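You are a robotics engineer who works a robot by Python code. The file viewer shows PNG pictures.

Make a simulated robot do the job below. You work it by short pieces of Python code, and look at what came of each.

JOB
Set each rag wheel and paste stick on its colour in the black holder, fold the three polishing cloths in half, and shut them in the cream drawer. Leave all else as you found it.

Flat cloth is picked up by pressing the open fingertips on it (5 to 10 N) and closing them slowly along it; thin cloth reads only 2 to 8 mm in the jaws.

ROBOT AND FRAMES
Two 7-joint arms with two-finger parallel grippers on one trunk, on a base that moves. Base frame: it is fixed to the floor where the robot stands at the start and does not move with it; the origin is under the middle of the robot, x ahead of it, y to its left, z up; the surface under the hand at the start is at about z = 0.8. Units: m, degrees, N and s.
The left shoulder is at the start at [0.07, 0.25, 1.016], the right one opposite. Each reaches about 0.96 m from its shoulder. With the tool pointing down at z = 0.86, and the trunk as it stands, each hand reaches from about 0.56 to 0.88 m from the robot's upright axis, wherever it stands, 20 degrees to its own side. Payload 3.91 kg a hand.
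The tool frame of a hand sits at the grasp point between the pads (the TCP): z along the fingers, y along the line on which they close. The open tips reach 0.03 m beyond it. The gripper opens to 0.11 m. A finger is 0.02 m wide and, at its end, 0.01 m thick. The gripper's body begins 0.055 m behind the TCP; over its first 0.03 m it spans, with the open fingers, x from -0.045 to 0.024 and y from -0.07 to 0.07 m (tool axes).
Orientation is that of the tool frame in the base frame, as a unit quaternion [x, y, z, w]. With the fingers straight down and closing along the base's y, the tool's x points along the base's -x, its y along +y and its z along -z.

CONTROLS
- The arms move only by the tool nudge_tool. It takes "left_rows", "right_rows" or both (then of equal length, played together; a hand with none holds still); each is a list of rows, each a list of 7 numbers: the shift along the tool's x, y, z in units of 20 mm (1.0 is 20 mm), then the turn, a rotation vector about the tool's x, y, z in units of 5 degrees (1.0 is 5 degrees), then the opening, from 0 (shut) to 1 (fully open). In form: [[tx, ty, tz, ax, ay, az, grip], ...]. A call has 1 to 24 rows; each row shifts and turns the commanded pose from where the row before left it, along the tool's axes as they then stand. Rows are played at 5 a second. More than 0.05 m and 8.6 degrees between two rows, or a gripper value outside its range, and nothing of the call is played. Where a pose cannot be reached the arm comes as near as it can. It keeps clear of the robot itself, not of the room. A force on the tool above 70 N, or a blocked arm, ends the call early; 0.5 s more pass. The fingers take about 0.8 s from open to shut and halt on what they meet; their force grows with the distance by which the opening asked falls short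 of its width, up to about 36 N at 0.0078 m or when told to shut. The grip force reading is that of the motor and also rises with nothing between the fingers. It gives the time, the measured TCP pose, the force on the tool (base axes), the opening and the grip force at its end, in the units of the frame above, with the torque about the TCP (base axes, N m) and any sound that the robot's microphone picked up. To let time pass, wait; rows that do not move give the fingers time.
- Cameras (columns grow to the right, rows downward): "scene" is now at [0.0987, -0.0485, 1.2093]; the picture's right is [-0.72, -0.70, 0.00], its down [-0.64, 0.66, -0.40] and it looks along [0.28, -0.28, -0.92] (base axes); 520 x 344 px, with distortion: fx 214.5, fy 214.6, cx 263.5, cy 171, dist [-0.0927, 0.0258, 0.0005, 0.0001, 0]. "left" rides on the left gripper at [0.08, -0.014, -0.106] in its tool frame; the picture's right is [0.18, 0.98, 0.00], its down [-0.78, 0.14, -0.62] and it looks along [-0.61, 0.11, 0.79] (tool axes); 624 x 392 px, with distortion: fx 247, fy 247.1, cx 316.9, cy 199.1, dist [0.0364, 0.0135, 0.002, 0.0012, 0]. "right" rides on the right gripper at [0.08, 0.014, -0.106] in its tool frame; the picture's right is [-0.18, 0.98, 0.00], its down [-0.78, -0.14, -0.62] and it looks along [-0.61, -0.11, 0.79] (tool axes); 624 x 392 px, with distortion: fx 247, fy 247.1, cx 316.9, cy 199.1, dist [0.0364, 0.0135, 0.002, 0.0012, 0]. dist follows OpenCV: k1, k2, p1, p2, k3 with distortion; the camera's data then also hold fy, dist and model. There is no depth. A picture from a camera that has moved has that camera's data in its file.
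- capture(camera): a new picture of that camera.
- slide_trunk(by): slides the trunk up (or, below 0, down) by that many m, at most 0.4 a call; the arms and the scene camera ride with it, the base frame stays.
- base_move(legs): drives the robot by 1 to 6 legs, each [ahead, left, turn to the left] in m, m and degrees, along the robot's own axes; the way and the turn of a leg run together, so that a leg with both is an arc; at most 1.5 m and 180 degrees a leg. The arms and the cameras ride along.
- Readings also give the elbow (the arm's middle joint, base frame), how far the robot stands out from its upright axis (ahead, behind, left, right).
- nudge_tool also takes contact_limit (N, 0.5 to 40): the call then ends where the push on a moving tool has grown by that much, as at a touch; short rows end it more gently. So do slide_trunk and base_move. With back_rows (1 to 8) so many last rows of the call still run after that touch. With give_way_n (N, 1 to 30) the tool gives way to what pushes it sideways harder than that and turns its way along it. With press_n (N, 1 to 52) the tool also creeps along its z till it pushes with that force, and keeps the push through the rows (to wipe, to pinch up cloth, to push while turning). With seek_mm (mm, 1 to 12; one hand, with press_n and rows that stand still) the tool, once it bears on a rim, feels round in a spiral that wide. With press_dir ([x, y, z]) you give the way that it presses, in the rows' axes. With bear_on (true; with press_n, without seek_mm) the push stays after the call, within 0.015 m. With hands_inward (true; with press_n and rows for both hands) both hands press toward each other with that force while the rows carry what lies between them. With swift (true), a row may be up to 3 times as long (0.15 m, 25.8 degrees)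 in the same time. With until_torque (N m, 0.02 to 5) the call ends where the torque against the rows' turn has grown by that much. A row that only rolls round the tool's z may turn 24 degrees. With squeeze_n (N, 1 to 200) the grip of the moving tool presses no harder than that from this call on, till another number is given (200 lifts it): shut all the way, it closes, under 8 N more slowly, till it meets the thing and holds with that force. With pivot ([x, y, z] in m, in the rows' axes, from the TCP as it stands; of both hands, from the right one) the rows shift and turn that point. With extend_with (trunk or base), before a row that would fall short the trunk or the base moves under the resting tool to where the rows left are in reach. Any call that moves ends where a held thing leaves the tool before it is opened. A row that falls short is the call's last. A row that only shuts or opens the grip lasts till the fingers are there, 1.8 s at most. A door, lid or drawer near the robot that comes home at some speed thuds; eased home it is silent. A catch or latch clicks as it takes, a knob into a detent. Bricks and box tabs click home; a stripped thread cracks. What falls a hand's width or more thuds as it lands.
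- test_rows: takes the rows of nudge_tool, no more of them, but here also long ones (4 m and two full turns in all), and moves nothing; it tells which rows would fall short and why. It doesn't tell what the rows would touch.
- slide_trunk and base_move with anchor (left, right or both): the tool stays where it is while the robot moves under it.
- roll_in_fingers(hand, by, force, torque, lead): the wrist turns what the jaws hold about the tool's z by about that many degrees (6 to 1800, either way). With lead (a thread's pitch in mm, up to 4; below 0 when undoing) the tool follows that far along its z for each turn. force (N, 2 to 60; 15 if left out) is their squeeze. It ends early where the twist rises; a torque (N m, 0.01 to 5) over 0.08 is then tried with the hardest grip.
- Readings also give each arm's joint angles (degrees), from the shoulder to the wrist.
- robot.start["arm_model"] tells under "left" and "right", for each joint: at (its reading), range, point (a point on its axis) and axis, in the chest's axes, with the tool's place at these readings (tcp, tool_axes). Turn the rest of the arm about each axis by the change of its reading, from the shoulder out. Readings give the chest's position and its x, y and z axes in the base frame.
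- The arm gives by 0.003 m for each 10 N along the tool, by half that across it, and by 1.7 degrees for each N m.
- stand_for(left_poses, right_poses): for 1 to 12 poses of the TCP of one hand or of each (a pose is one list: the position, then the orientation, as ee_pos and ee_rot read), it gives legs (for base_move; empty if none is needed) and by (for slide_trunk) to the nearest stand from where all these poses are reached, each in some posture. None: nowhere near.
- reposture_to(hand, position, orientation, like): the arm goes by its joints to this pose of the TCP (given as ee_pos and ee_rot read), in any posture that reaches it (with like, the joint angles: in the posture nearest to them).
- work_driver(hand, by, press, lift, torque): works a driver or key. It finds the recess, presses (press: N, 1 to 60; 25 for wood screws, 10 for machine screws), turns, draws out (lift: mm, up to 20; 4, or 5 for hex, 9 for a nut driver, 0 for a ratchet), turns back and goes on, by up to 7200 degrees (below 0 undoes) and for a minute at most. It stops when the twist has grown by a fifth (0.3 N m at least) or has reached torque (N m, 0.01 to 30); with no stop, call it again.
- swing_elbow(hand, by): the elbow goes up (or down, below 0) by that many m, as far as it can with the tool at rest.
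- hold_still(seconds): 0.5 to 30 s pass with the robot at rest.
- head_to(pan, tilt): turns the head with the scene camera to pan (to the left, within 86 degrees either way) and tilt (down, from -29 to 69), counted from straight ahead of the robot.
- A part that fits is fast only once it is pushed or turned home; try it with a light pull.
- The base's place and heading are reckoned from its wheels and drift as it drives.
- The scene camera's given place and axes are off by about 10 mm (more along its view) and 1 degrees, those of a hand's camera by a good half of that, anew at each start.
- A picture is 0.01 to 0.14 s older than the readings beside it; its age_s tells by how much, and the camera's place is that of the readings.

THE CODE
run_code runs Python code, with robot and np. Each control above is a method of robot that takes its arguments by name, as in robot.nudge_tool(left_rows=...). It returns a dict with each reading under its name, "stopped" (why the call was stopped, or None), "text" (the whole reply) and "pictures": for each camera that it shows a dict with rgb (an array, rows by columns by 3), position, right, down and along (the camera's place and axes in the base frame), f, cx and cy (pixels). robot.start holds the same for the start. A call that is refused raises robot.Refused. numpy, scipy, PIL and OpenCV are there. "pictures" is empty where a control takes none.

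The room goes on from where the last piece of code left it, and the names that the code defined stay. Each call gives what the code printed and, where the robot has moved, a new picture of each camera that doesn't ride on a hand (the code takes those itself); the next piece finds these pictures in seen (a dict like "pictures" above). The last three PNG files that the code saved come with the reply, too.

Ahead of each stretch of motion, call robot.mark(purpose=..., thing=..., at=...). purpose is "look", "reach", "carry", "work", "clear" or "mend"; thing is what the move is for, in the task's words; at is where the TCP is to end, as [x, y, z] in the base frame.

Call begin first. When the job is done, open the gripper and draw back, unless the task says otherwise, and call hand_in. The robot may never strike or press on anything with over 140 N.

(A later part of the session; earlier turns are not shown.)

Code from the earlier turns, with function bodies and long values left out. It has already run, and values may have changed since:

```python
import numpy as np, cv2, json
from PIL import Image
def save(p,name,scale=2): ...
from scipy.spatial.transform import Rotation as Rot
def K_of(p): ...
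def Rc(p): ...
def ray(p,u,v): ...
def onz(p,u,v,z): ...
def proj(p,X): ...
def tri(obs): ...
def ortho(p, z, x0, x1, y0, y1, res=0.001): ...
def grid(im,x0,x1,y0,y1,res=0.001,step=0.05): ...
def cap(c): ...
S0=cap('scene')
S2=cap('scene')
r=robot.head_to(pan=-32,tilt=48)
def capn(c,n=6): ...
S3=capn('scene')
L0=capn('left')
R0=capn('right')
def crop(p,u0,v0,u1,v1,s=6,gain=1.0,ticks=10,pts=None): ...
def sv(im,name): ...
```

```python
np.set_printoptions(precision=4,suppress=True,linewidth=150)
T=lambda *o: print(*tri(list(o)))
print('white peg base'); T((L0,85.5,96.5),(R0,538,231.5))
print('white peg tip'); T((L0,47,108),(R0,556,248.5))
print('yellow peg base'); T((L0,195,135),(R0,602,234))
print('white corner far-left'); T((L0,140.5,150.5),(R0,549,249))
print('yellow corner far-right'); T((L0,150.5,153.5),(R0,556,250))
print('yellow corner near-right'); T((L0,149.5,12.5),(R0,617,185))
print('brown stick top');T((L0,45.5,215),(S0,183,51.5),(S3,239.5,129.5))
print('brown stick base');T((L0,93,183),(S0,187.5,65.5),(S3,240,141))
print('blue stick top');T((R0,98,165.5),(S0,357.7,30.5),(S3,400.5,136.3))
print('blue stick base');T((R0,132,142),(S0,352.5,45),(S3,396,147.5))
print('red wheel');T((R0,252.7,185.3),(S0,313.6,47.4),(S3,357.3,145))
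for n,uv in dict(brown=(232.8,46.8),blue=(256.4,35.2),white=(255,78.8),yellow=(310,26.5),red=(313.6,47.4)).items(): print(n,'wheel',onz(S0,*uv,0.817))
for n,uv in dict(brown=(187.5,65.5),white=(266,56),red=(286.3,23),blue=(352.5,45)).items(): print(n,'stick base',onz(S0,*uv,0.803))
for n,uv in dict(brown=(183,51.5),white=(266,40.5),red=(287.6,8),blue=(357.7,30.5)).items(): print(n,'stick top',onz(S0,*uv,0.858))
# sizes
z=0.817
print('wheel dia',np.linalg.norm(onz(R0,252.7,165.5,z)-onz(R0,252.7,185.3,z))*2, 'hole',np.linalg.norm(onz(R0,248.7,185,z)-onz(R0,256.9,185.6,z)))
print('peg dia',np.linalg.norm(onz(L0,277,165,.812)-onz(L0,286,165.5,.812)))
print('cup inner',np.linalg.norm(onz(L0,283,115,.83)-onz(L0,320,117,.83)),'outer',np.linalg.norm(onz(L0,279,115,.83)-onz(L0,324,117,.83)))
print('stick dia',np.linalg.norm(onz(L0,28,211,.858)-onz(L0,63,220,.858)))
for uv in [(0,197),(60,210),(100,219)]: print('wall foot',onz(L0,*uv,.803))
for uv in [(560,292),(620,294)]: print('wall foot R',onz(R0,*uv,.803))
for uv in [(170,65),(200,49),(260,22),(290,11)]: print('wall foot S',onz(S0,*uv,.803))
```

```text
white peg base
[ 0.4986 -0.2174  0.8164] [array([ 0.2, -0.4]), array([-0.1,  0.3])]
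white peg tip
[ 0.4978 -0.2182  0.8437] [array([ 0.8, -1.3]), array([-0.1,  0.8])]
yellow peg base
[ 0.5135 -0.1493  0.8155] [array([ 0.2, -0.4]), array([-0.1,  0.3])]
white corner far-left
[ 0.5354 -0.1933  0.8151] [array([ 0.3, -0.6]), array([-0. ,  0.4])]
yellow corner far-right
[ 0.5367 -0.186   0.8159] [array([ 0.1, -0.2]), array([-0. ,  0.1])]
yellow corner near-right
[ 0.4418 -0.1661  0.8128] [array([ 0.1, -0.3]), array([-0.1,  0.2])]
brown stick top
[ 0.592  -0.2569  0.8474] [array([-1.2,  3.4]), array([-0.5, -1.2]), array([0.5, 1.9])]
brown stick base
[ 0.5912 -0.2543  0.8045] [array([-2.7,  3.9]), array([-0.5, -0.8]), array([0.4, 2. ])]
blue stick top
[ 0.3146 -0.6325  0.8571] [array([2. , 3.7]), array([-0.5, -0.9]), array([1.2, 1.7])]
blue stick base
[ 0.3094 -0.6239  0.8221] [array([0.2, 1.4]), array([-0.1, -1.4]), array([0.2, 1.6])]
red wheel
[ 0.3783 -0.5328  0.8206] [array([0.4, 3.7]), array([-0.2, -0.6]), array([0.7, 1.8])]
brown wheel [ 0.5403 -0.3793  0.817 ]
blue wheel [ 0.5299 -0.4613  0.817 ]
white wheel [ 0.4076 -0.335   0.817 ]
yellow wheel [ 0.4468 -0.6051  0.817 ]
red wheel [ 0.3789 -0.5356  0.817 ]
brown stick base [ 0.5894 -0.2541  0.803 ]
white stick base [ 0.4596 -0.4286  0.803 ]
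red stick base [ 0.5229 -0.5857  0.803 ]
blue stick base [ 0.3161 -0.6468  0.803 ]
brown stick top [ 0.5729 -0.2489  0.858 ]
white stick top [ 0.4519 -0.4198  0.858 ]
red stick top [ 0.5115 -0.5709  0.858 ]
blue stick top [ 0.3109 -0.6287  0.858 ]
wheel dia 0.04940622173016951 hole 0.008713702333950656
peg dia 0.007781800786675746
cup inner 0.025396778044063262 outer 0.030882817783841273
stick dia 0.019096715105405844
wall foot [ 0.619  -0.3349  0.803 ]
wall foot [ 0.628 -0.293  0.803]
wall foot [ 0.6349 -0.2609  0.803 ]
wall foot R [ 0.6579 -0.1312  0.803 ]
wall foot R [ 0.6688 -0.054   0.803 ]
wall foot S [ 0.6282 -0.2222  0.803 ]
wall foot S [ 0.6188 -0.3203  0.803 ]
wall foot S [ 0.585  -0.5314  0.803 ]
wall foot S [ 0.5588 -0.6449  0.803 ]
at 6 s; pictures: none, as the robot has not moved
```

```python
import time
from scipy.spatial.transform import Slerp
from scipy.optimize import least_squares
ST=dict(r)   # last reading
def upd(res):
    global ST
    ST=dict(res); return res
def pose(h,st=None):
    st=st or ST
    return np.array(st[h+'_ee_pos'],float),Rot.from_quat(st[h+'_ee_rot']).as_matrix()
def Rt(yaw,tilt=0,roll=0):
    return (Rot.from_euler('z',yaw,degrees=True)*Rot.from_euler('x',roll,degrees=True)*Rot.from_euler('y',-tilt,degrees=True)).as_matrix()@np.diag([-1.,1,-1])
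GR={'left':1.0,'right':1.0}
def densepath(p0,R0_,g0,wps,blend=0.04):
    # wps: list of (pos,R or None,grip or None); corners are rounded
    P=[np.array(p0,float)];Rs=[R0_];G=[g0]
    for w in wps:
        P.append(np.array(w[0],float)); Rs.append(w[1] if len(w)>1 and w[1] is not None else Rs[-1]); G.append(w[2] if len(w)>2 and w[2] is not None else G[-1])
    n=len(P)-1
    sl=Slerp(np.arange(n+1),Rot.from_matrix(np.array(Rs)))
    L=[np.linalg.norm(P[i+1]-P[i]) for i in range(n)]
    ts=np.linspace(0,n,n*200+1)
    PP=np.stack([np.interp(ts,np.arange(n+1),np.array(P)[:,k]) for k in range(3)],1)
    for i in range(1,n):
        if L[i-1]<1e-4 or L[i]<1e-4: continue
        a=min(blend/L[i-1],0.5);b=min(blend/L[i],0.5)
        A=P[i]+(P[i-1]-P[i])*a;B=P[i]+(P[i+1]-P[i])*b
        m=(ts>=i-a)&(ts<=i+b); tt=ts[m]
        s=np.where(tt<i,0.5*(tt-(i-a))/a,0.5+0.5*(tt-i)/b)[:,None]
        PP[m]=(1-s)**2*A+2*s*(1-s)*P[i]+s*s*B
    return PP,sl(ts),np.interp(ts,np.arange(n+1),G)
def sample(PP,RR,GG,step=0.04,astep=7.0,n=None,ease=True):
    dp=np.linalg.norm(np.diff(PP,axis=0),axis=1); da=np.degrees((RR[:-1].inv()*RR[1:]).magnitude())
    c=np.concatenate([[0],np.cumsum(np.maximum(np.maximum(dp/step,da/astep),1e-7))])
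    if n is None: n=max(1,int(np.ceil(c[-1]+(1.2 if ease and c[-1]>0.3 else 0))))
    w=np.ones(n)
    if ease and n>=3: w[0]=0.5;w[-1]=0.35
    if ease and n>=8: w[-2]=0.8; w[0]=0.6
    s=np.cumsum(w)/w.sum()*c[-1]
    idx=np.interp(s,c,np.arange(len(c)))
    sl=Slerp(np.arange(len(c)),RR)
    pos=np.stack([np.interp(idx,np.arange(len(c)),PP[:,k]) for k in range(3)],1)
    return pos,sl(np.clip(idx,0,len(c)-1)).as_matrix(),np.interp(idx,np.arange(len(c)),GG)
def torows(p,R,pos,Rs,gs):
    rows=[]
    for q,Q,g in zip(pos,Rs,gs):
        rows.append([float(x) for x in list(R.T@(q-p)/0.02)+list(np.degrees(Rot.from_matrix(R.T@Q).as_rotvec())/5)+[min(1,max(0,g))]]); p,R=q,Q
    return rows
def plan(h,wps,blend=0.04,**k):
    p,R=pose(h)
    return torows(p,R,*sample(*densepath(p,R,GR[h],wps,blend),**k))
def show(res,hs=('left','right')):
    s='t %.1f stopped=%s'%(res['t'],res['stopped'])
    for h in hs:
        p,R=pose(h,res)
        s+='\n %s p=%s z=%s y=%s F=%s Tq=%s w=%.4f gf=%.1f q=%s'%(h,p,R[:,2].round(3),R[:,1].round(3),res[h+'_force'],res[h+'_wrist_torque'],res[h+'_grip_width'],res[h+'_finger_force'],res[h+'_joint angles'])
    known=set(robot.start.keys())
    for line in res['text'].split('\n'):
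        if line.split(':')[0] not in known: s+='\n  * '+line
    print(s)
def play(left=None,right=None,quiet=False,**kw):
    n=max(len(left or []),len(right or []))
    def pad(rows): return None if rows is None else rows+[[0,0,0,0,0,0,rows[-1][6]]]*(n-len(rows))
    left,right=pad(left),pad(right)
    nc=int(np.ceil(n/24)); sz=int(np.ceil(n/nc))
    for i in range(0,n,sz):
        a={}
        if left: a['left_rows']=left[i:i+sz]
        if right: a['right_rows']=right[i:i+sz]
        res=upd(robot.nudge_tool(**a,**kw))
        if left: GR['left']=a['left_rows'][-1][6]
        if right: GR['right']=a['right_rows'][-1][6]
        if res['stopped']: break
    if not quiet: show(res,[h for h,x in(('left',left),('right',right)) if x])
    return res
def go(h,wps,blend=0.04,step=0.04,astep=7.0,n=None,ease=True,**kw):
    return play(**{h:plan(h,wps,blend,step=step,astep=astep,n=n,ease=ease)},**kw)
def grip(h,g,**kw): return play(**{h:[[0,0,0,0,0,0,g]]},**kw)
def test(h,wps,**k):
    rows=plan(h,wps,**k)
    if len(rows)>24: rows=plan(h,wps,n=24,ease=False)
    print(robot.test_rows(**{h+'_rows':rows})['text'])
def mark(purpose,thing,at): robot.mark(purpose=purpose,thing=thing,at=[round(float(x),4) for x in at])
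def capn(c,n=4):
    ps=[robot.capture(camera=c)['pictures'][c] for _ in range(n)]
    if n>2: ps=ps[1:]
    p=dict(ps[-1]); p['rgb']=np.clip(np.mean([q['rgb'].astype(float) for q in ps],0)+0.5,0,255).astype(np.uint8)
    p['cam']=c
    if c!='scene': p['tp'],p['tR']=pose(c); p['gw']=ST[c+'_grip_width']
    return p
L0=capn('left',8);R0=capn('right',8)
for p in(L0,R0):
    print(p['tR'].T@(p['position']-p['tp']),'\n',p['tR'].T@Rc(p))
    pts=np.array([[sx*0.01,sy*0.055,0.03] for sy in(-1,1) for sx in(1,-1)])
    print(proj(p,p['tp']+pts@p['tR'].T))
YAW=-12.0
RS=Rt(YAW,15)
test('left',[([0.565,-0.249,0.915],RS,0.5),([0.585,-0.253,0.857],),([0.56,-0.25,0.93],),([0.505,0.063,0.92],),([0.505,0.063,0.87],)])
```

```text
[ 0.0795 -0.0139 -0.1059] 
 [[ 0.1781 -0.776  -0.6051]
 [ 0.984   0.141   0.1088]
 [ 0.0009 -0.6148  0.7887]]
[[226.5803 138.4426]
 [228.0277 167.7366]
 [405.0219 167.648 ]
 [393.3364 192.74  ]]
[ 0.0798  0.0138 -0.1064] 
 [[-0.179  -0.7756 -0.6053]
 [ 0.9839 -0.1411 -0.1101]
 [ 0.     -0.6152  0.7884]]
[[229.9158 167.6184]
 [241.4539 192.5674]
 [407.7596 138.3034]
 [406.2875 167.553 ]]
every row is in reach
at 6 s; pictures: scene
```

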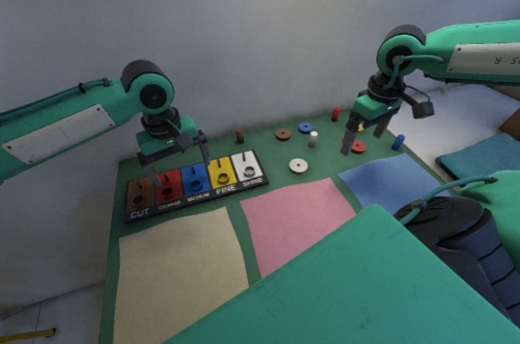

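```python
zt=RS[:,2]
Gp=np.array([0.589,-0.254,0.840])   # grip point on the stick
tcp=Gp-0.017*zt
pre=tcp-0.055*zt
mark("reach","brown paste stick",tcp)
res=go('left',[([0.525,-0.15,0.925],Rt(-7,9),0.75),(pre,RS,0.5)],blend=0.06)
L1=capn('left'); 
sv(crop(L1,0,0,624,392,2,1.2,20,pts=proj(L1,[[0.589,-0.254,0.803],[0.589,-0.254,0.853]])),'left.png')
```

```text
t 7.9 stopped=None
 left p=[ 0.5699 -0.2502  0.9095] z=[ 0.256 -0.052 -0.965] y=[0.203 0.979 0.001] F=[0.2, 0.1, 0.0] Tq=[-0.02, 0.04, -0.01] w=0.0550 gf=0.0 q=[97.0, -15.4, -86.3, 66.2, 81.2, -89.1, 69.8]
  * left joints allow a turn about the tool's z of: [240.0, -100.0]
at 8 s; pictures: scene, left.png
```

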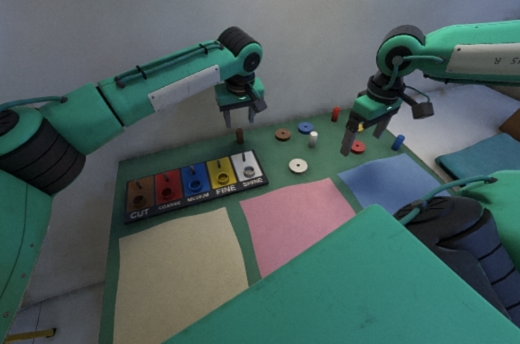

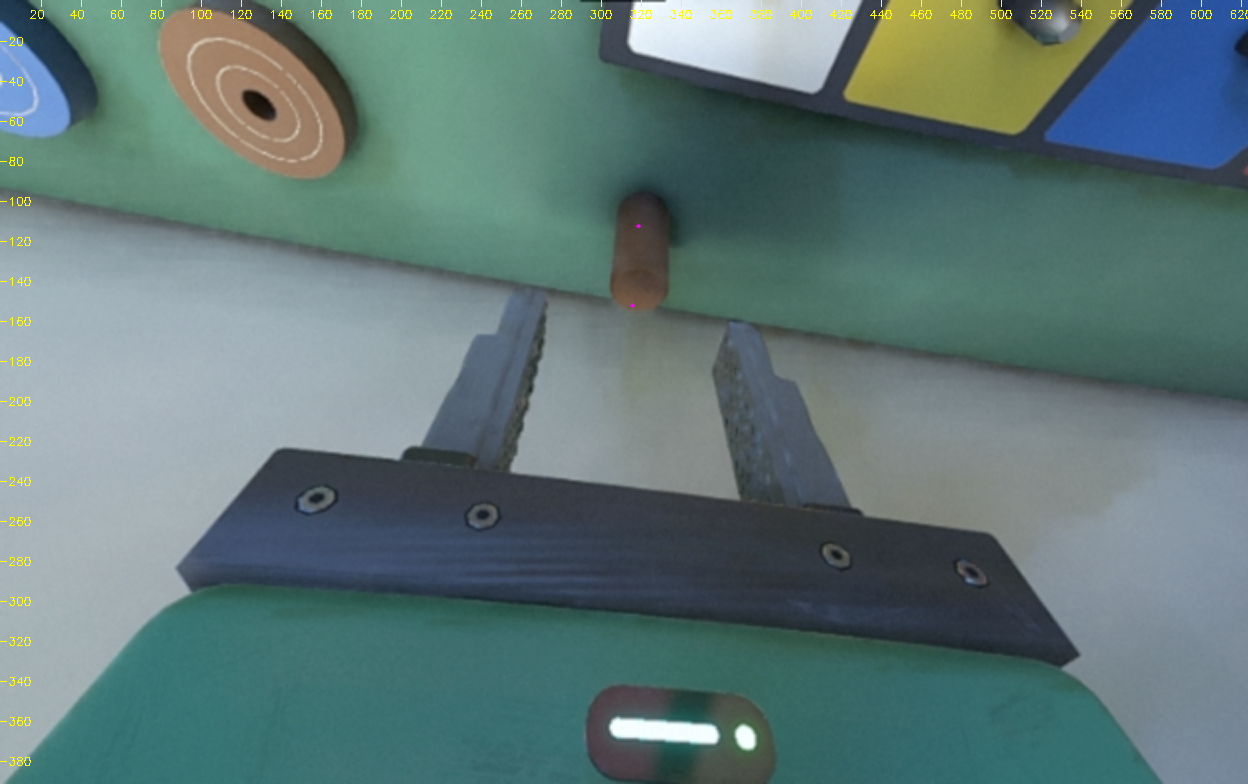

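```python
sv(crop(L1,250,10,450,200,6,1.5),'left.png')
print('top');T((L0,45.5,215),(L1,319.5,144.5))
print('base');T((L0,93,183),(L1,321.5,107.5))
print('white corner far-left'); T((L0,140.5,150.5),(L1,410,47))
print('yellow corner far-right'); T((L0,150.5,153.5),(L1,421,49.5))
print('white corner far-right'); T((L0,38,118.5),(L1,313,25.5))
print('yellow corner far-left'); T((L0,229.5,179),(L1,511,68))
print('brown wheel',onz(L1,129,52,0.817))
for uv in [(0,95),(200,133),(400,167),(600,198)]: 
    q=onz(L1,*uv,.803); print('wall foot',q, q[0]*.979-q[1]*.203)
```

```text
top
[ 0.5846 -0.2511  0.8501] [array([ 0. , -0.3]), array([0. , 0.3])]
base
[ 0.5856 -0.2512  0.8033] [array([-0.2, -1.2]), array([0.3, 1.4])]
white corner far-left
[ 0.5357 -0.1939  0.8148] [array([-0.1, -0.6]), array([0. , 0.8])]
yellow corner far-right
[ 0.5372 -0.1867  0.8149] [array([-0.1, -0.4]), array([0. , 0.5])]
white corner far-right
[ 0.5222 -0.255   0.8159] [array([-0.2, -0.4]), array([0.1, 0.6])]
yellow corner far-left
[ 0.5515 -0.1254  0.8137] [array([-0. , -0.5]), array([-0.1,  0.8])]
brown wheel [ 0.5366 -0.3777  0.817 ]
wall foot [ 0.5788 -0.5148  0.803 ] 0.6711460047095948
wall foot [ 0.6117 -0.3676  0.803 ] 0.6734767417043529
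wall foot [ 0.654  -0.1703  0.803 ] 0.6748474554876064
wall foot [0.6999 0.0484 0.803 ] 0.6754095873473858
at 8 s; pictures: left.png
```

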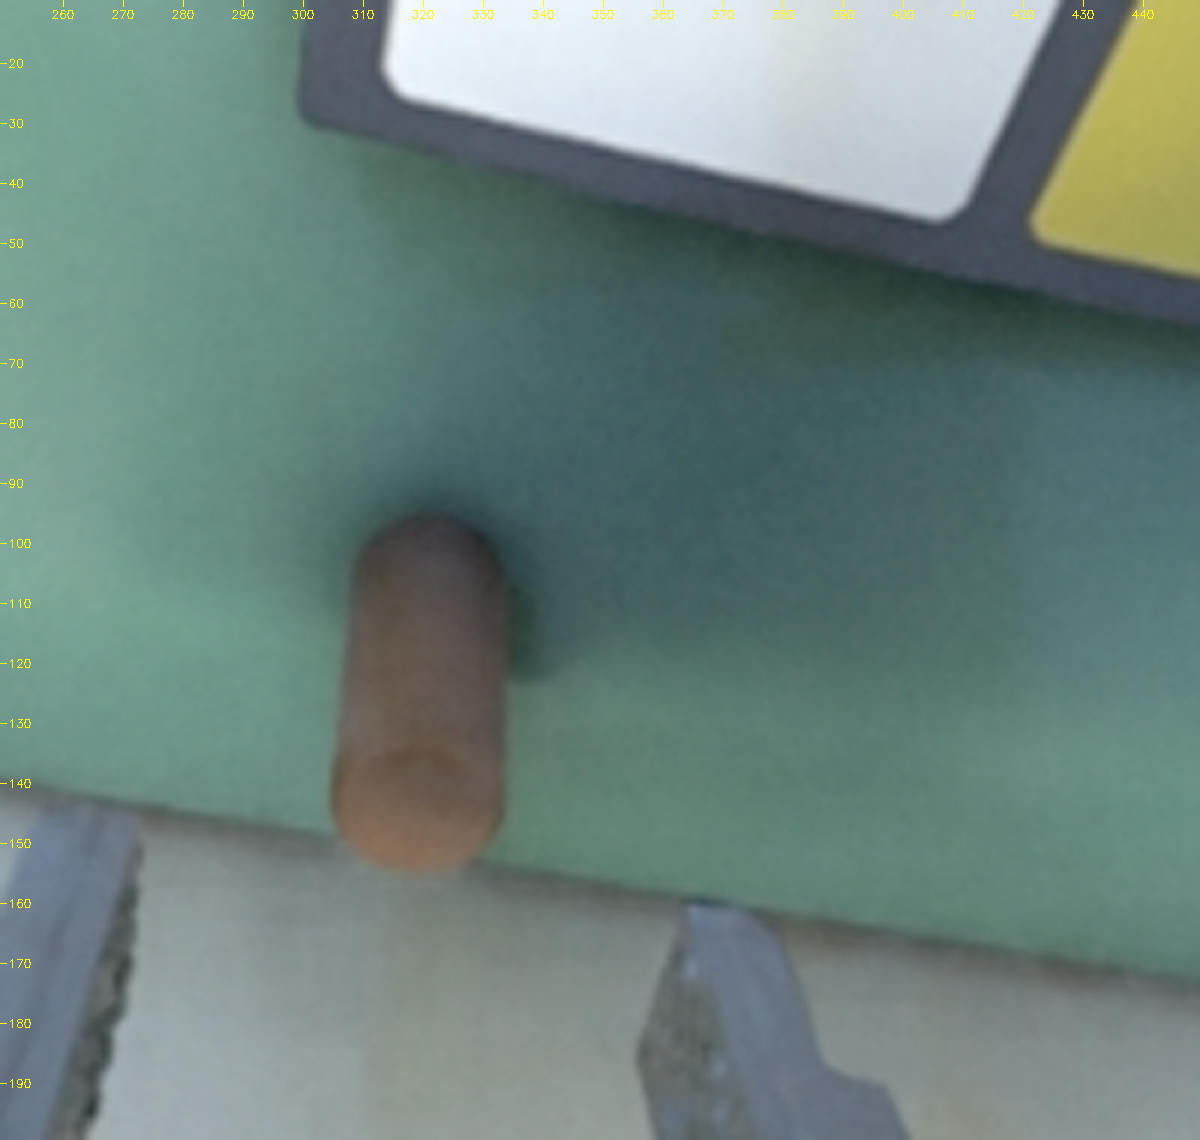

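```python
Gp=np.array([0.585,-0.2511,0.839]); tcp=Gp-0.017*zt
res=go('left',[(tcp,RS,0.4)],step=0.025)
res=grip('left',0.0,squeeze_n=10)
L2=capn('left'); 
sv(crop(L2,200,60,440,260,5,1.4,10,pts=proj(L2,[[0.585,-0.2511,0.802],[0.585,-0.2511,0.850]])),'left.png')
```

```text
t 9.9 stopped=None
 left p=[ 0.5803 -0.2488  0.857 ] z=[ 0.254 -0.053 -0.966] y=[0.208 0.978 0.001] F=[0.3, 0.1, -0.1] Tq=[-0.01, 0.04, -0.01] w=0.0449 gf=0.1 q=[93.4, -15.2, -90.1, 65.5, 79.2, -85.0, 69.2]
  * left joints allow a turn about the tool's z of: [240.0, -100.0]
t 11.8 stopped=None
 left p=[ 0.5804 -0.249   0.8573] z=[ 0.248 -0.054 -0.967] y=[ 0.211  0.978 -0.001] F=[0.2, 0.2, 0.2] Tq=[-0.03, 0.02, -0.01] w=0.0211 gf=9.8 q=[93.2, -15.2, -89.8, 65.3, 79.3, -85.1, 69.0]
  * left_mean force: [0.05, 0.11, -0.05]
  * right_mean force: [-0.08, -0.11, 0.1]
  * left joints allow a turn about the tool's z of: [240.0, -100.0]
at 12 s; pictures: scene, left.png
```

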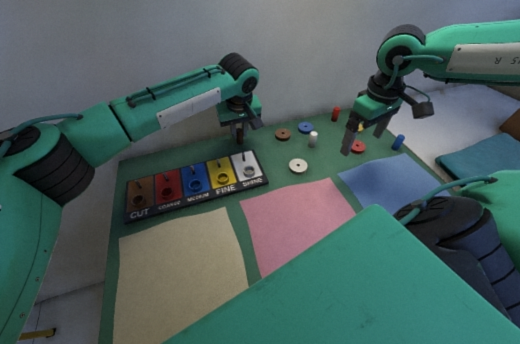

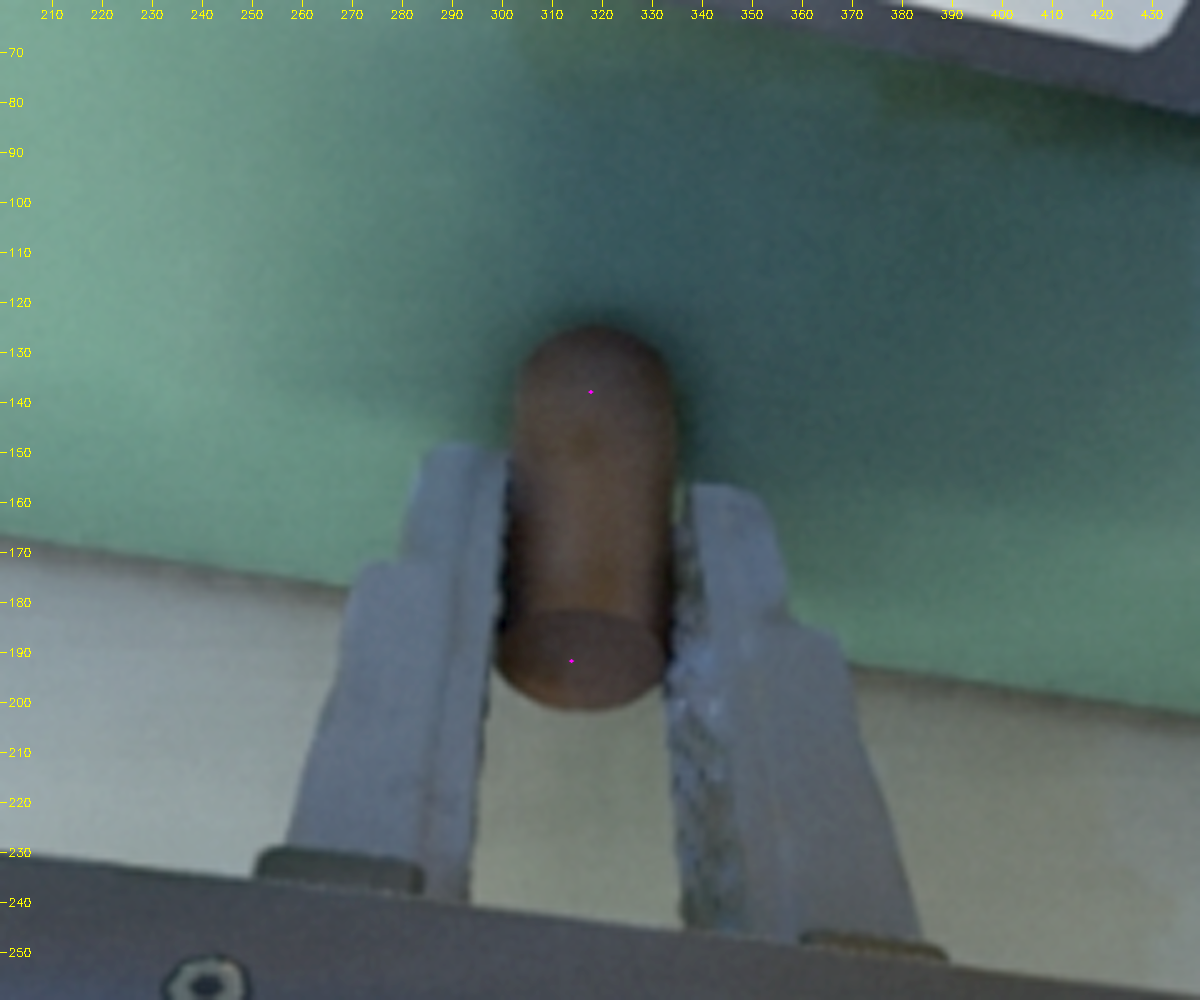

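```python
p,R=pose('left')
base_now=onz(L2,319,138,0.802); top_now=onz(L2,316,191.5,0.850); print(base_now,top_now)
sb=R.T@(np.array([0.585,-0.2502,0.802])-p); print(sb)
RSl=R.copy()
cupB=onz(L0,461,183,0.833); print(cupB)
def tcp_for(pt,off,R): return np.array(pt,float)-R@off
mark("carry","brown paste stick",tcp_for([cupB[0],cupB[1],0.816],sb,RSl))
res=go('left',[(p+[-0.012,0.003,0.075],RSl),(tcp_for([cupB[0],cupB[1],0.88],sb,RSl),),(tcp_for([cupB[0],cupB[1],0.848],sb,RSl),)],blend=0.04)
L3=capn('left'); 
sv(crop(L3,200,40,440,240,5,1.5,10,pts=proj(L3,[cupB])),'left.png')
```

```text
[ 0.5852 -0.2501  0.802 ] [ 0.5849 -0.2498  0.85  ]
[ 0.0094 -0.0002  0.0547]
[0.5086 0.0629 0.833 ]
t 14.6 stopped=None
 left p=[0.5043 0.0647 0.9015] z=[ 0.251 -0.055 -0.966] y=[ 0.211  0.978 -0.001] F=[0.1, -0.1, -0.3] Tq=[0.01, 0.02, 0.0] w=0.0211 gf=9.0 q=[95.1, 31.7, -84.1, 118.8, 83.4, -91.4, 74.7]
  * left joints allow a turn about the tool's z of: [240.0, -100.0]
at 15 s; pictures: scene, left.png
```

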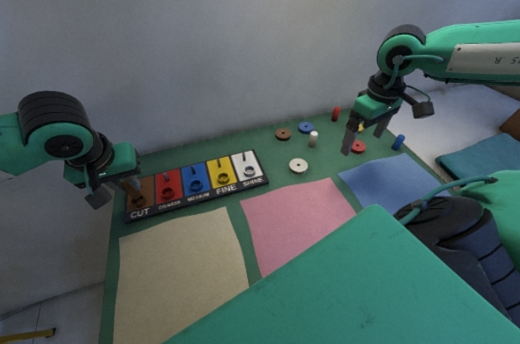

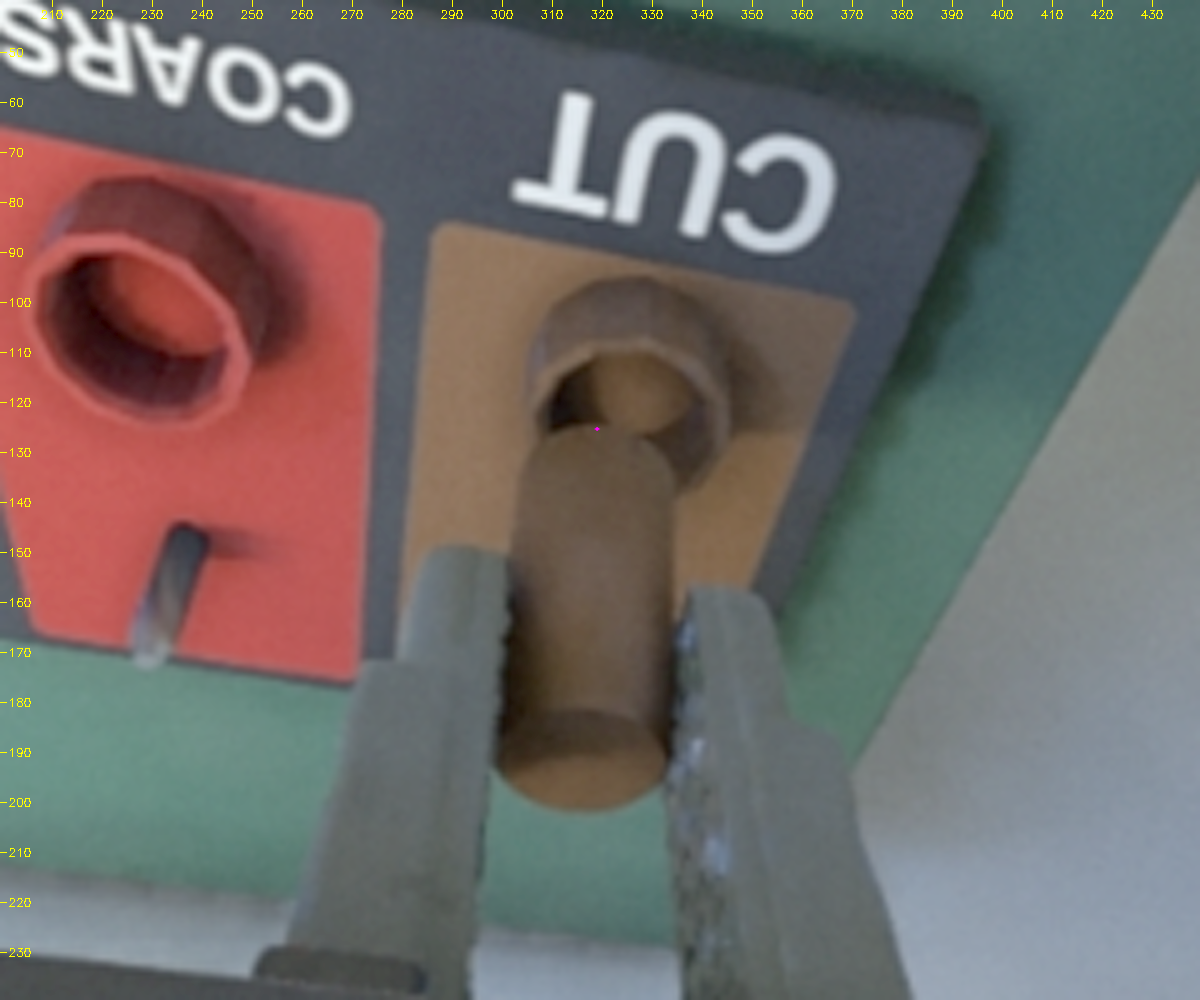

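```python
from scipy.ndimage import map_coordinates, gaussian_filter
def smooth(p):
    if 'sm' not in p: p['sm']=np.stack([gaussian_filter(np.sqrt(p['rgb'][...,k].astype(float)*255),0.6) for k in range(3)],-1)
    return p['sm']
def samp(p,uv):
    s=smooth(p); return np.stack([map_coordinates(s[...,k],[uv[...,1],uv[...,0]],order=1,mode='nearest') for k in range(3)],-1)
def find_edges(p,X,Tn,rng=4,thr=6):
    uv=proj(p,X); t=proj(p,X+Tn*1e-4)-uv; t/=np.linalg.norm(t,axis=1)[:,None]; nn=np.stack([-t[:,1],t[:,0]],1)
    s=np.arange(-rng-1,rng+1.01,0.25)
    pr=np.mean([samp(p,uv[:,None]+nn[:,None]*s[None,:,None]+t[:,None]*o) for o in(-1,0,1)],0)
    g=np.linalg.norm(pr[:,4:]-pr[:,:-4],axis=2); ss=s[2:-2]
    i=np.argmax(g*(1-0.25*np.abs(ss)/rng),1); off=np.zeros(len(X))
    for k in range(len(X)):
        a=max(i[k]-4,0);b=i[k]+5; w=np.clip(g[k,a:b]-0.6*g[k,i[k]],0,None); off[k]=(w*ss[a:b]).sum()/max(w.sum(),1e-9)
    H,W=p['rgb'].shape[:2]
    ok=(g.max(1)>thr)&(uv[:,0]>4)&(uv[:,0]<W-5)&(uv[:,1]>4)&(uv[:,1]<H-5)&(((X-p['position'])@Rc(p))[:,2]>0.02)
    e=uv+nn*off[:,None]
    if 'tp' in p: ok&=~gmask(p,uv)
    return e,nn,ok
def gmask(p,uv):
    # pixels hidden by the hand itself
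    if 'mask' not in p:
        m=np.zeros(p['rgb'].shape[:2],np.uint8); w=p['gw']/2
        boxes=[((-0.011,0.011),(s*w,s*(w+0.011)),(0.0,0.031)) for s in(-1,1)]+[((-0.011,0.011),(s*w,s*(w+0.018)),(-0.056,0.006)) for s in(-1,1)]+[((-0.03,0.022),(-0.08,0.08),(-0.075,-0.05))]
        for bx in boxes:
            c=np.array([[a,b,d] for a in bx[0] for b in bx[1] for d in bx[2]])
            cv2.fillConvexPoly(m,cv2.convexHull(proj(p,p['tp']+c@p['tR'].T).astype(np.int32)),1)
        m[290:]=1
        p['mask']=cv2.dilate(m,np.ones((11,11),np.uint8))
    H,W=p['mask'].shape
    return p['mask'][np.clip(uv[:,1],0,H-1).astype(int),np.clip(uv[:,0],0,W-1).astype(int)]>0
COL=['white','yellow','blue','red','brown']
def holder_edges(hp,dims):
    x,y,z,yaw=hp; P,w,l=dims; X=[];Tn=[]
    for i in range(5):
        c=(i-2)*P
        for s in(-1,1):
            for a in np.linspace(-l/2+0.006,l/2-0.006,10): X.append([a,c+s*w/2,0]);Tn.append([1,0,0])
            for b in np.linspace(-w/2+0.006,w/2-0.006,8): X.append([s*l/2,c+b,0]);Tn.append([0,1,0])
    Rz=Rot.from_euler('z',yaw,degrees=True).as_matrix()
    return np.array(X)@Rz.T+[x,y,z],np.array(Tn,float)@Rz.T
def fit(ps,model,x0,rngs=(5,3,2),prior=None,camf=None,verbose=True,thr=6):
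    x=np.array(x0,float)
    cf=camf or (lambda p,x:p)
    for rg in rngs:
        E=[find_edges(cf(p,x),*model(x,j),rg,thr) for j,p in enumerate(ps)]
        def f(x):
            r=[((proj(cf(p,x),model(x,j)[0])-E[j][0])*E[j][1]).sum(1)[E[j][2]] for j,p in enumerate(ps)]
            if prior: r.append(prior(x))
            return np.concatenate(r)
        s=least_squares(f,x,loss='cauchy',f_scale=0.5,x_scale='jac'); x=s.x
    if verbose: print('fit',x,'n',len(s.fun),'med res',np.median(np.abs(s.fun)).round(2))
    return x
x0=[0.5025,-0.0775,0.815,-12,0.07,0.0625,0.097]
for nm,ps in(('L0',[L0]),('L3',[L3])):
    x=fit(ps,lambda x,j:holder_edges(x[:4],x[4:]),x0,rngs=(6,4,2),prior=lambda x:[(x[2]-0.815)*1e5])
xh=fit([L0,L1,L2,L3],lambda x,j:holder_edges(x[:4],x[4:]),x0,rngs=(6,4,2))
sv(crop(L3,0,0,440,240,3,1.3,20,pts=proj(L3,holder_edges(xh[:4],xh[4:])[0])),'left.png')
```

```text
fit [  0.503   -0.0757   0.815  -12.5367   0.0696   0.0626   0.098 ] n 106 med res 0.25
fit [  0.5079  -0.0798   0.815  -12.2255   0.0703   0.0702   0.1075] n 107 med res 0.27
fit [  0.5074  -0.0764   0.8144 -12.528    0.0702   0.0632   0.1062] n 292 med res 0.39
at 15 s; pictures: left.png
```

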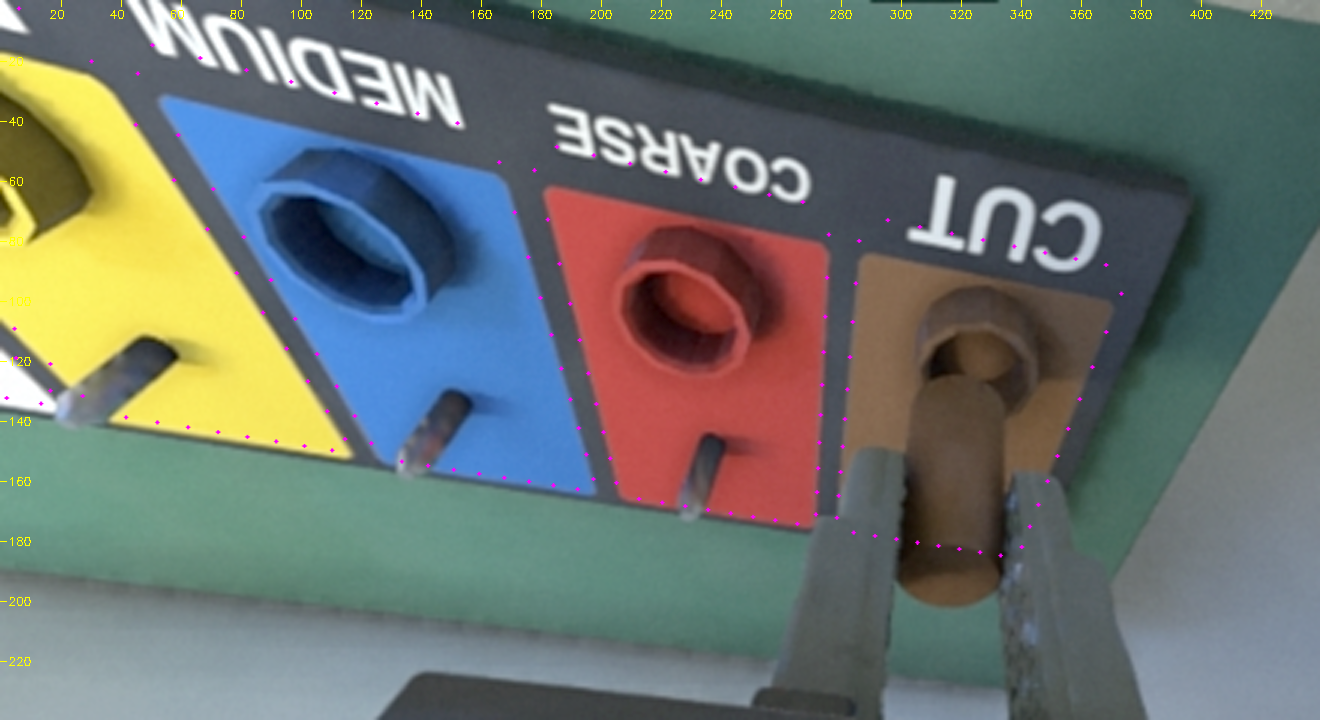

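```python
for uv in [(286,83.5),(371.5,100.5),(180.5,61),(276,81),(206.5,166),(271,177),(52,30),(198.5,165)]: print(onz(L3,*uv,0.815))
def holder6(x,dims):
    X,Tn=holder_edges([0,0,0,0],dims); R=Rot.from_euler('ZYX',x[3:6],degrees=True).as_matrix()
    return X@R.T+x[:3],Tn@R.T
DIM=[0.07,0.063,0.0985]
h0=fit([L0],lambda x,j:holder6(x,[0.07,x[6],x[7]]),[0.503,-0.0757,0.815,-12.5,0,0,0.063,0.0985],rngs=(3,2,2))
h3=fit([L3],lambda x,j:holder6(x,[0.07,x[6],x[7]]),[0.5085,-0.0745,0.815,-12.5,0,0,0.063,0.0985],rngs=(3,2,2))
sv(crop(L3,0,0,440,240,3,1.3,20,pts=proj(L3,holder6(h3,[0.07,*h3[6:]])[0])),'left.png')
```

```text
[0.4873 0.0398 0.815 ]
[0.5008 0.1007 0.815 ]
[ 0.4724 -0.0278  0.815 ]
[0.4855 0.0331 0.815 ]
[ 0.5688 -0.0501  0.815 ]
[0.5838 0.0109 0.815 ]
[ 0.4572 -0.0956  0.815 ]
[ 0.5675 -0.0575  0.815 ]
fit [  0.5037  -0.0755   0.8136 -12.5048  -0.2374  -0.5278   0.063    0.0984] n 106 med res 0.1
fit [  0.5085  -0.0761   0.8151 -12.5079  -0.384   -0.4341   0.0631   0.1067] n 106 med res 0.09
at 15 s; pictures: left.png
```

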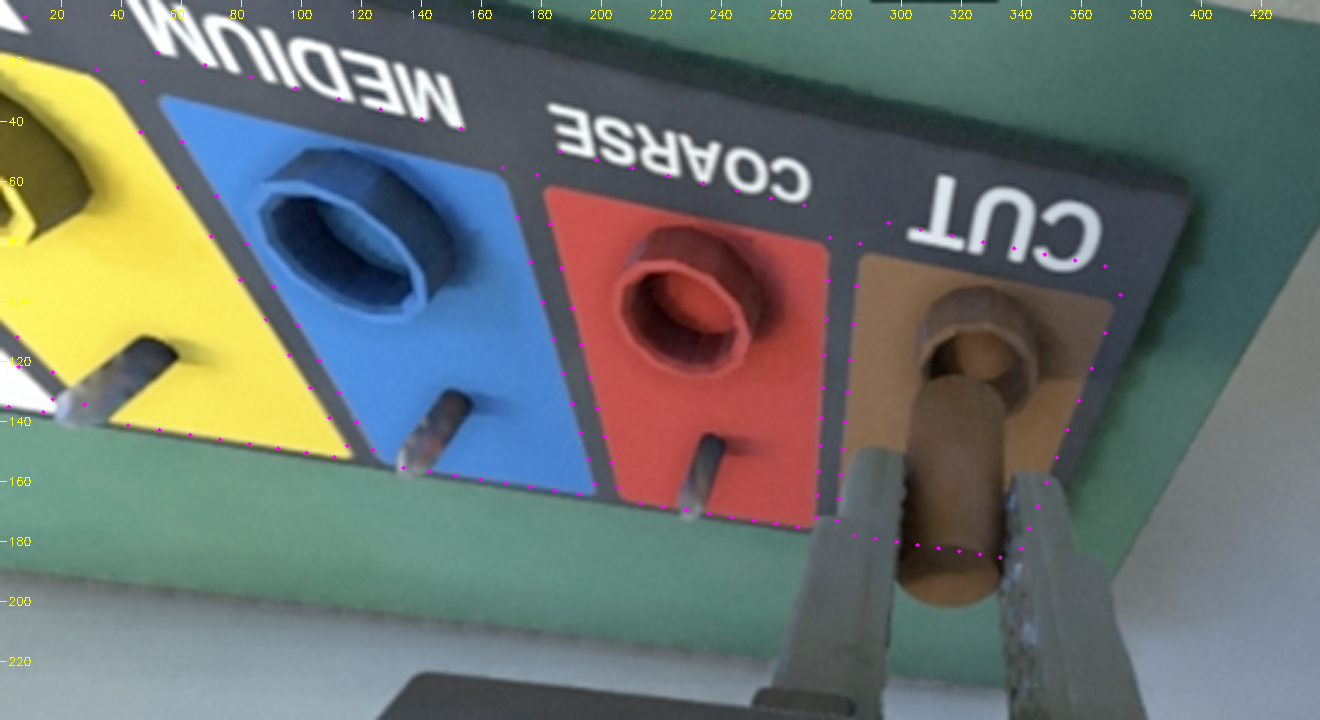

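```python
h0=fit([L0],lambda x,j:holder6(x,[0.07,x[6],x[7]]),[0.5115,-0.0765,0.8145,-12.5,0,0,0.063,0.0985],rngs=(3,2,2))
h3=fit([L3],lambda x,j:holder6(x,[0.07,x[6],x[7]]),[0.5123,-0.0765,0.815,-12.5,0,0,0.063,0.0985],rngs=(3,2,2))
xh=fit([L0,L1,L2,L3],lambda x,j:holder_edges(x[:4],x[4:]),[0.512,-0.0765,0.815,-12.5,0.07,0.063,0.0985],rngs=(3,2,2))
def HR(h): return Rot.from_euler('ZYX',h[3:6],degrees=True).as_matrix()
def inH(p,h): 
    q=dict(p); R=HR(h); q['position']=R.T@(p['position']-h[:3])
    for k in('right','down','along'): q[k]=R.T@p[k]
    if 'tp' in p: q['tp']=R.T@(p['tp']-h[:3]); q['tR']=R.T@p['tR']
    return q
A,B=inH(L0,h0),inH(L3,h3)
print('blue cup rim');T((A,301.5,116.5),(B,114.5,83.5))
print('red cup rim');T((A,388,153),(B,228,105))
print('brown cup rim');T((A,461,183),(B,325.5,124.5))
print('blue peg base');T((A,281.5,165),(B,151.5,133.5))
print('blue peg tip');T((A,277.5,184),(B,136,156))
print('red peg base');T((A,353.5,190),(B,237,147.5))
print('red peg tip');T((A,358,212),(B,229,171))
print('yellow peg tip');T((A,179.5,151.5),(B,22,138))
sv(crop(L3,0,0,440,240,3,1.3,20,pts=proj(L3,holder6(h3,[0.07,*h3[6:]])[0])),'left.png')
```

```text
fit [  0.5118  -0.0773   0.8136 -12.5713  -0.1631  -0.5302   0.063    0.0996] n 140 med res 0.07
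fit [  0.5123  -0.077    0.8151 -12.6291  -0.2551  -0.486    0.0631   0.0993] n 113 med res 0.07
fit [  0.5111  -0.0773   0.8145 -12.5489   0.0701   0.0632   0.0985] n 316 med res 0.4
blue cup rim
[-0.0326  0.0002  0.014 ] [array([0. , 0.1]), array([-0. , -0.1])]
red cup rim
[-0.0326  0.071   0.0142] [array([ 0. , -0.9]), array([0.3, 1.1])]
brown cup rim
[-0.032   0.141   0.0148] [array([ 0. , -0.7]), array([0.1, 0.8])]
blue peg base
[0.0173 0.0002 0.0012] [array([0. , 0.1]), array([-0.1, -0.1])]
blue peg tip
[0.018  0.0003 0.0287] [array([-0. , -0.1]), array([0.1, 0.1])]
red peg base
[0.0177 0.0699 0.0003] [array([0. , 0.3]), array([-0.1, -0.3])]
red peg tip
[0.0182 0.0703 0.0298] [array([-0. , -0.4]), array([0.1, 0.4])]
yellow peg tip
[ 0.0174 -0.07    0.029 ] [array([-0.1, -0.5]), array([0.4, 0.5])]
at 15 s; pictures: left.png
```

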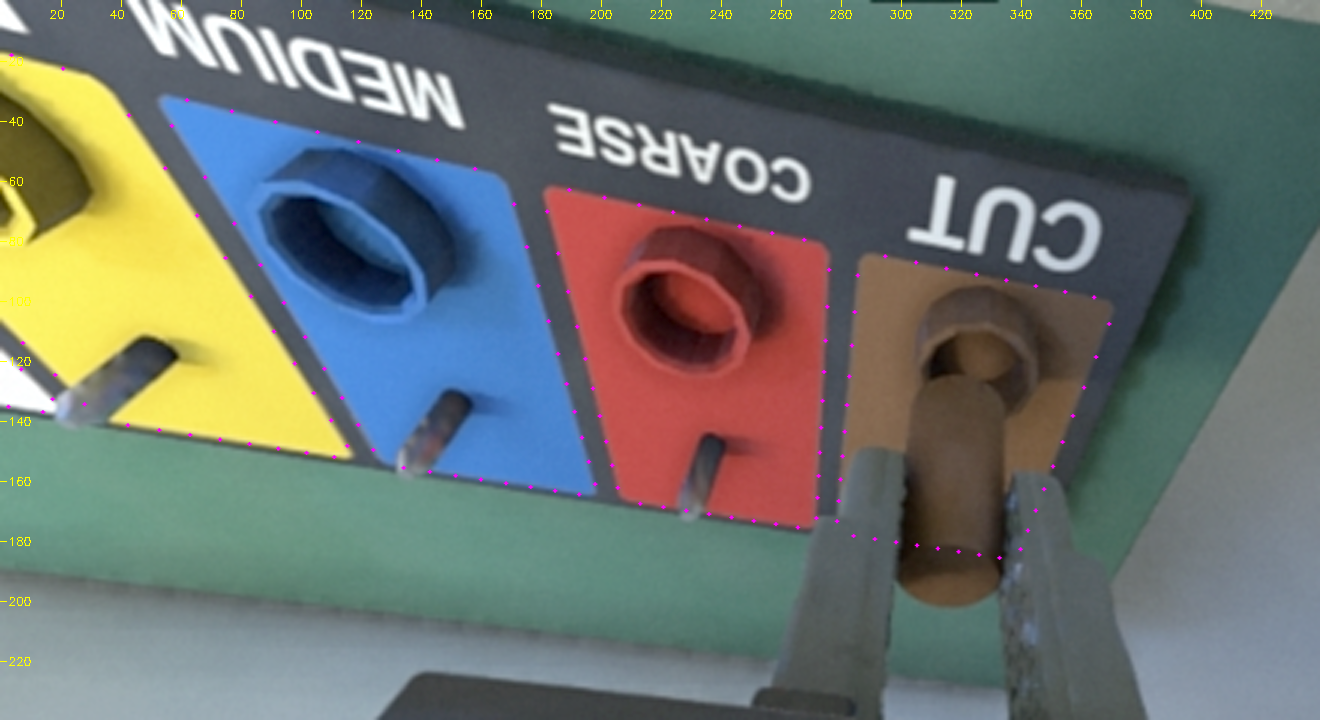

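```python
DIM=[0.07,0.063,0.0995]
def cup(h,c,z=0.0): return h[:3]+HR(h)@[-0.0325,(COL.index(c)-2)*0.07,z]
def peg(h,c,z=0.0): return h[:3]+HR(h)@[0.0177,(COL.index(c)-2)*0.07,z]
c=cup(h3,'brown',0.014); print(c)
p,R=pose('left'); print('stick base now',p+R@sb)
res=go('left',[(tcp_for(c+[0,0,0.005],sb,RSl),RSl),(tcp_for(c+[0,0,-0.0145],sb,RSl),)],blend=0.002,step=0.005,ease=False,contact_limit=4)
p,R=pose('left'); print('stick base now',p+R@sb)
L4=capn('left'); sv(crop(L4,200,60,440,260,5,1.5,10),'left.png')
```

```text
[0.5112 0.0668 0.8277]
stick base now [0.5091 0.0635 0.8462]
t 16.8 stopped=stopped in row 7 (left hand): the force on the tool changed by as much as was asked; the commanded pose now lies on the row's line, as far along as the tool got
 left p=[0.5067 0.0673 0.8711] z=[ 0.25  -0.054 -0.967] y=[ 0.211  0.978 -0.001] F=[-0.5, 0.5, -0.4] Tq=[0.03, 0.04, 0.0] w=0.0211 gf=9.5 q=[93.0, 32.3, -86.7, 119.2, 80.2, -89.1, 74.8]
  * left joints allow a turn about the tool's z of: [240.0, -100.0]
  * stopped in row 7 (left hand): the force on the tool changed by as much as was asked; the commanded pose now lies on the row's line, as far along as the tool got
stick base now [0.5114 0.0661 0.8158]
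at 17 s; pictures: scene, left.png
```

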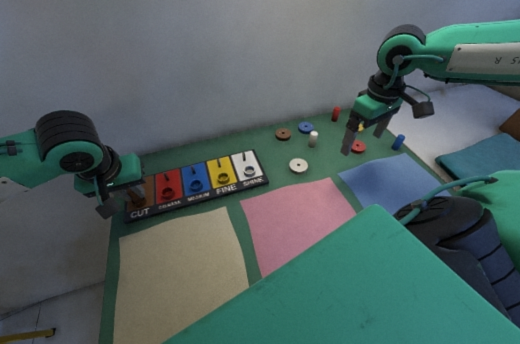

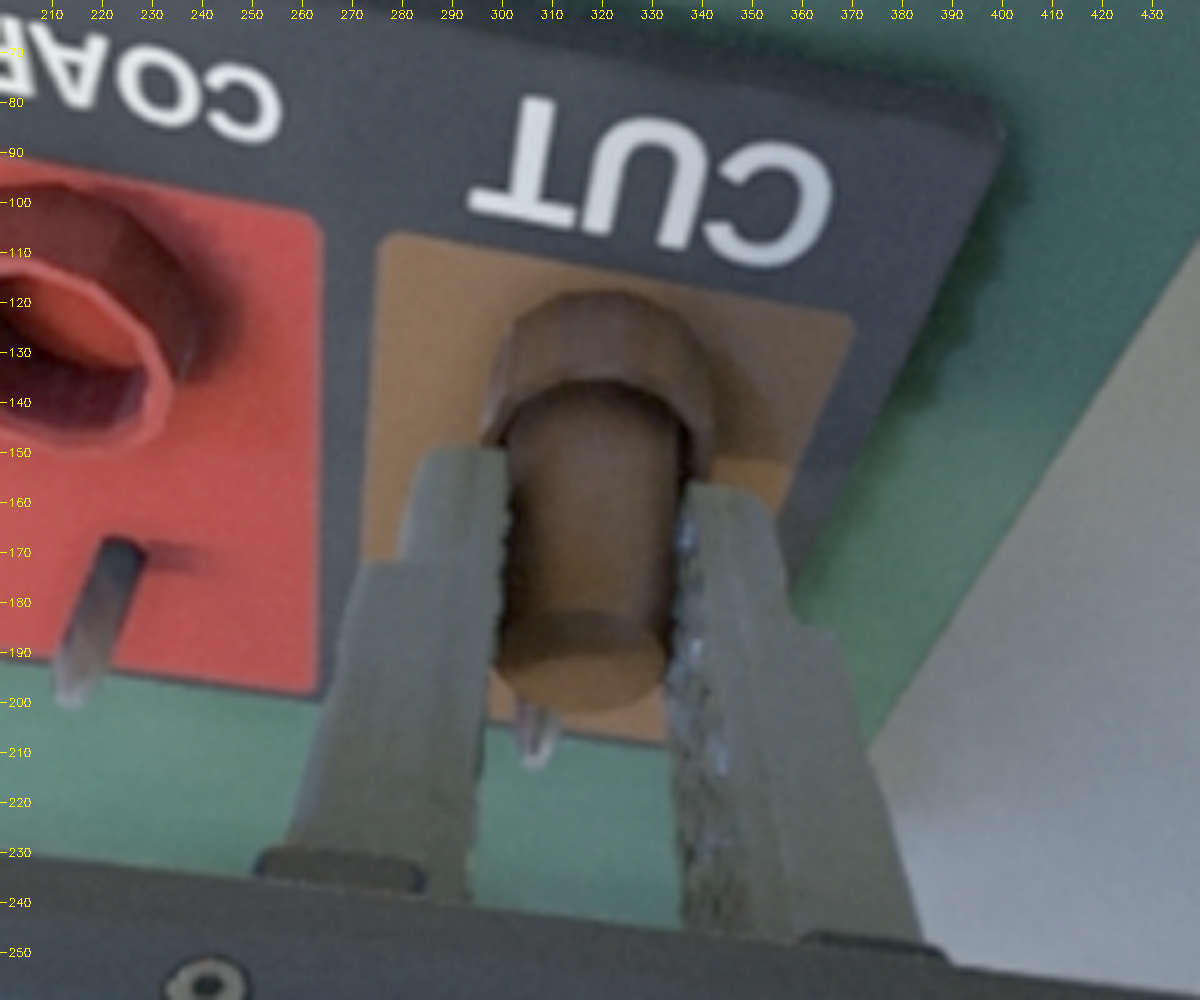

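```python
p,R=pose('left')
park=np.array([0.44,0.30,0.96])
mark("clear","brown paste stick",park)
rows=[[0,0,0,0,0,0,0.38]]
GR['left']=0.38
rows+=plan('left',[(p-0.06*R[:,2],R,0.42),(park,Rt(-12.5,5),0.6)],blend=0.04)
res=play(left=rows)
YAW=-12.55
RW=Rt(YAW,10); zw=RW[:,2]
W=dict(white=[0.406,-0.333],red=[0.377,-0.532],brown=[0.5366,-0.3777],blue=[0.527,-0.458],yellow=[0.444,-0.601])
g=np.array(W['white']+[0.809])-0.026*zw
pre=g-0.055*zw
test('right',[(pre,RW,0.7),(g,),(g+[0,0,0.08],),([0.50,-0.21,0.9],),([0.555,0.055,0.9],),([0.555,0.055,0.85],)])
mark("reach","white rag wheel",g)
res=go('right',[(pre+[-0.015,-0.02,0.03],Rt(-10,8),0.8),(pre,RW,0.7)])
R1=capn('right'); sv(crop(R1,0,0,624,392,2,1.2,20,pts=proj(R1,[W['white']+[0.816]])),'right.png')
```

```text
t 19.8 stopped=None
 left p=[0.4411 0.3018 0.96  ] z=[ 0.084 -0.023 -0.996] y=[ 0.221  0.975 -0.004] F=[0.0, 0.0, -0.2] Tq=[0.01, 0.01, 0.01] w=0.0651 gf=0.0 q=[99.7, 67.4, -77.2, 126.8, 102.7, -101.4, 48.5]
  * left joints allow a turn about the tool's z of: [220.0, -120.0]
right hand would fall short: row 13, 14, 15, 16, 17, 18 (row 13: joint 1, 2 at its end (1 is at the shoulder); short by 0.005 m and 0.0 degrees; another posture of the arm reaches the last pose; with extend_with the robot looks for a place from which the rows are in reach)
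t 22.1 stopped=None
 right p=[ 0.3912 -0.33    0.8891] z=[ 0.166 -0.036 -0.985] y=[0.215 0.977 0.001] F=[-0.4, 0.0, 0.2] Tq=[0.01, -0.04, 0.0] w=0.0768 gf=0.0 q=[-13.7, 121.6, 15.0, 140.0, -80.1, 62.8, -109.3]
  * right joints allow a turn about the tool's z of: [290.0, -60.0]
at 22 s; pictures: scene, right.png
```

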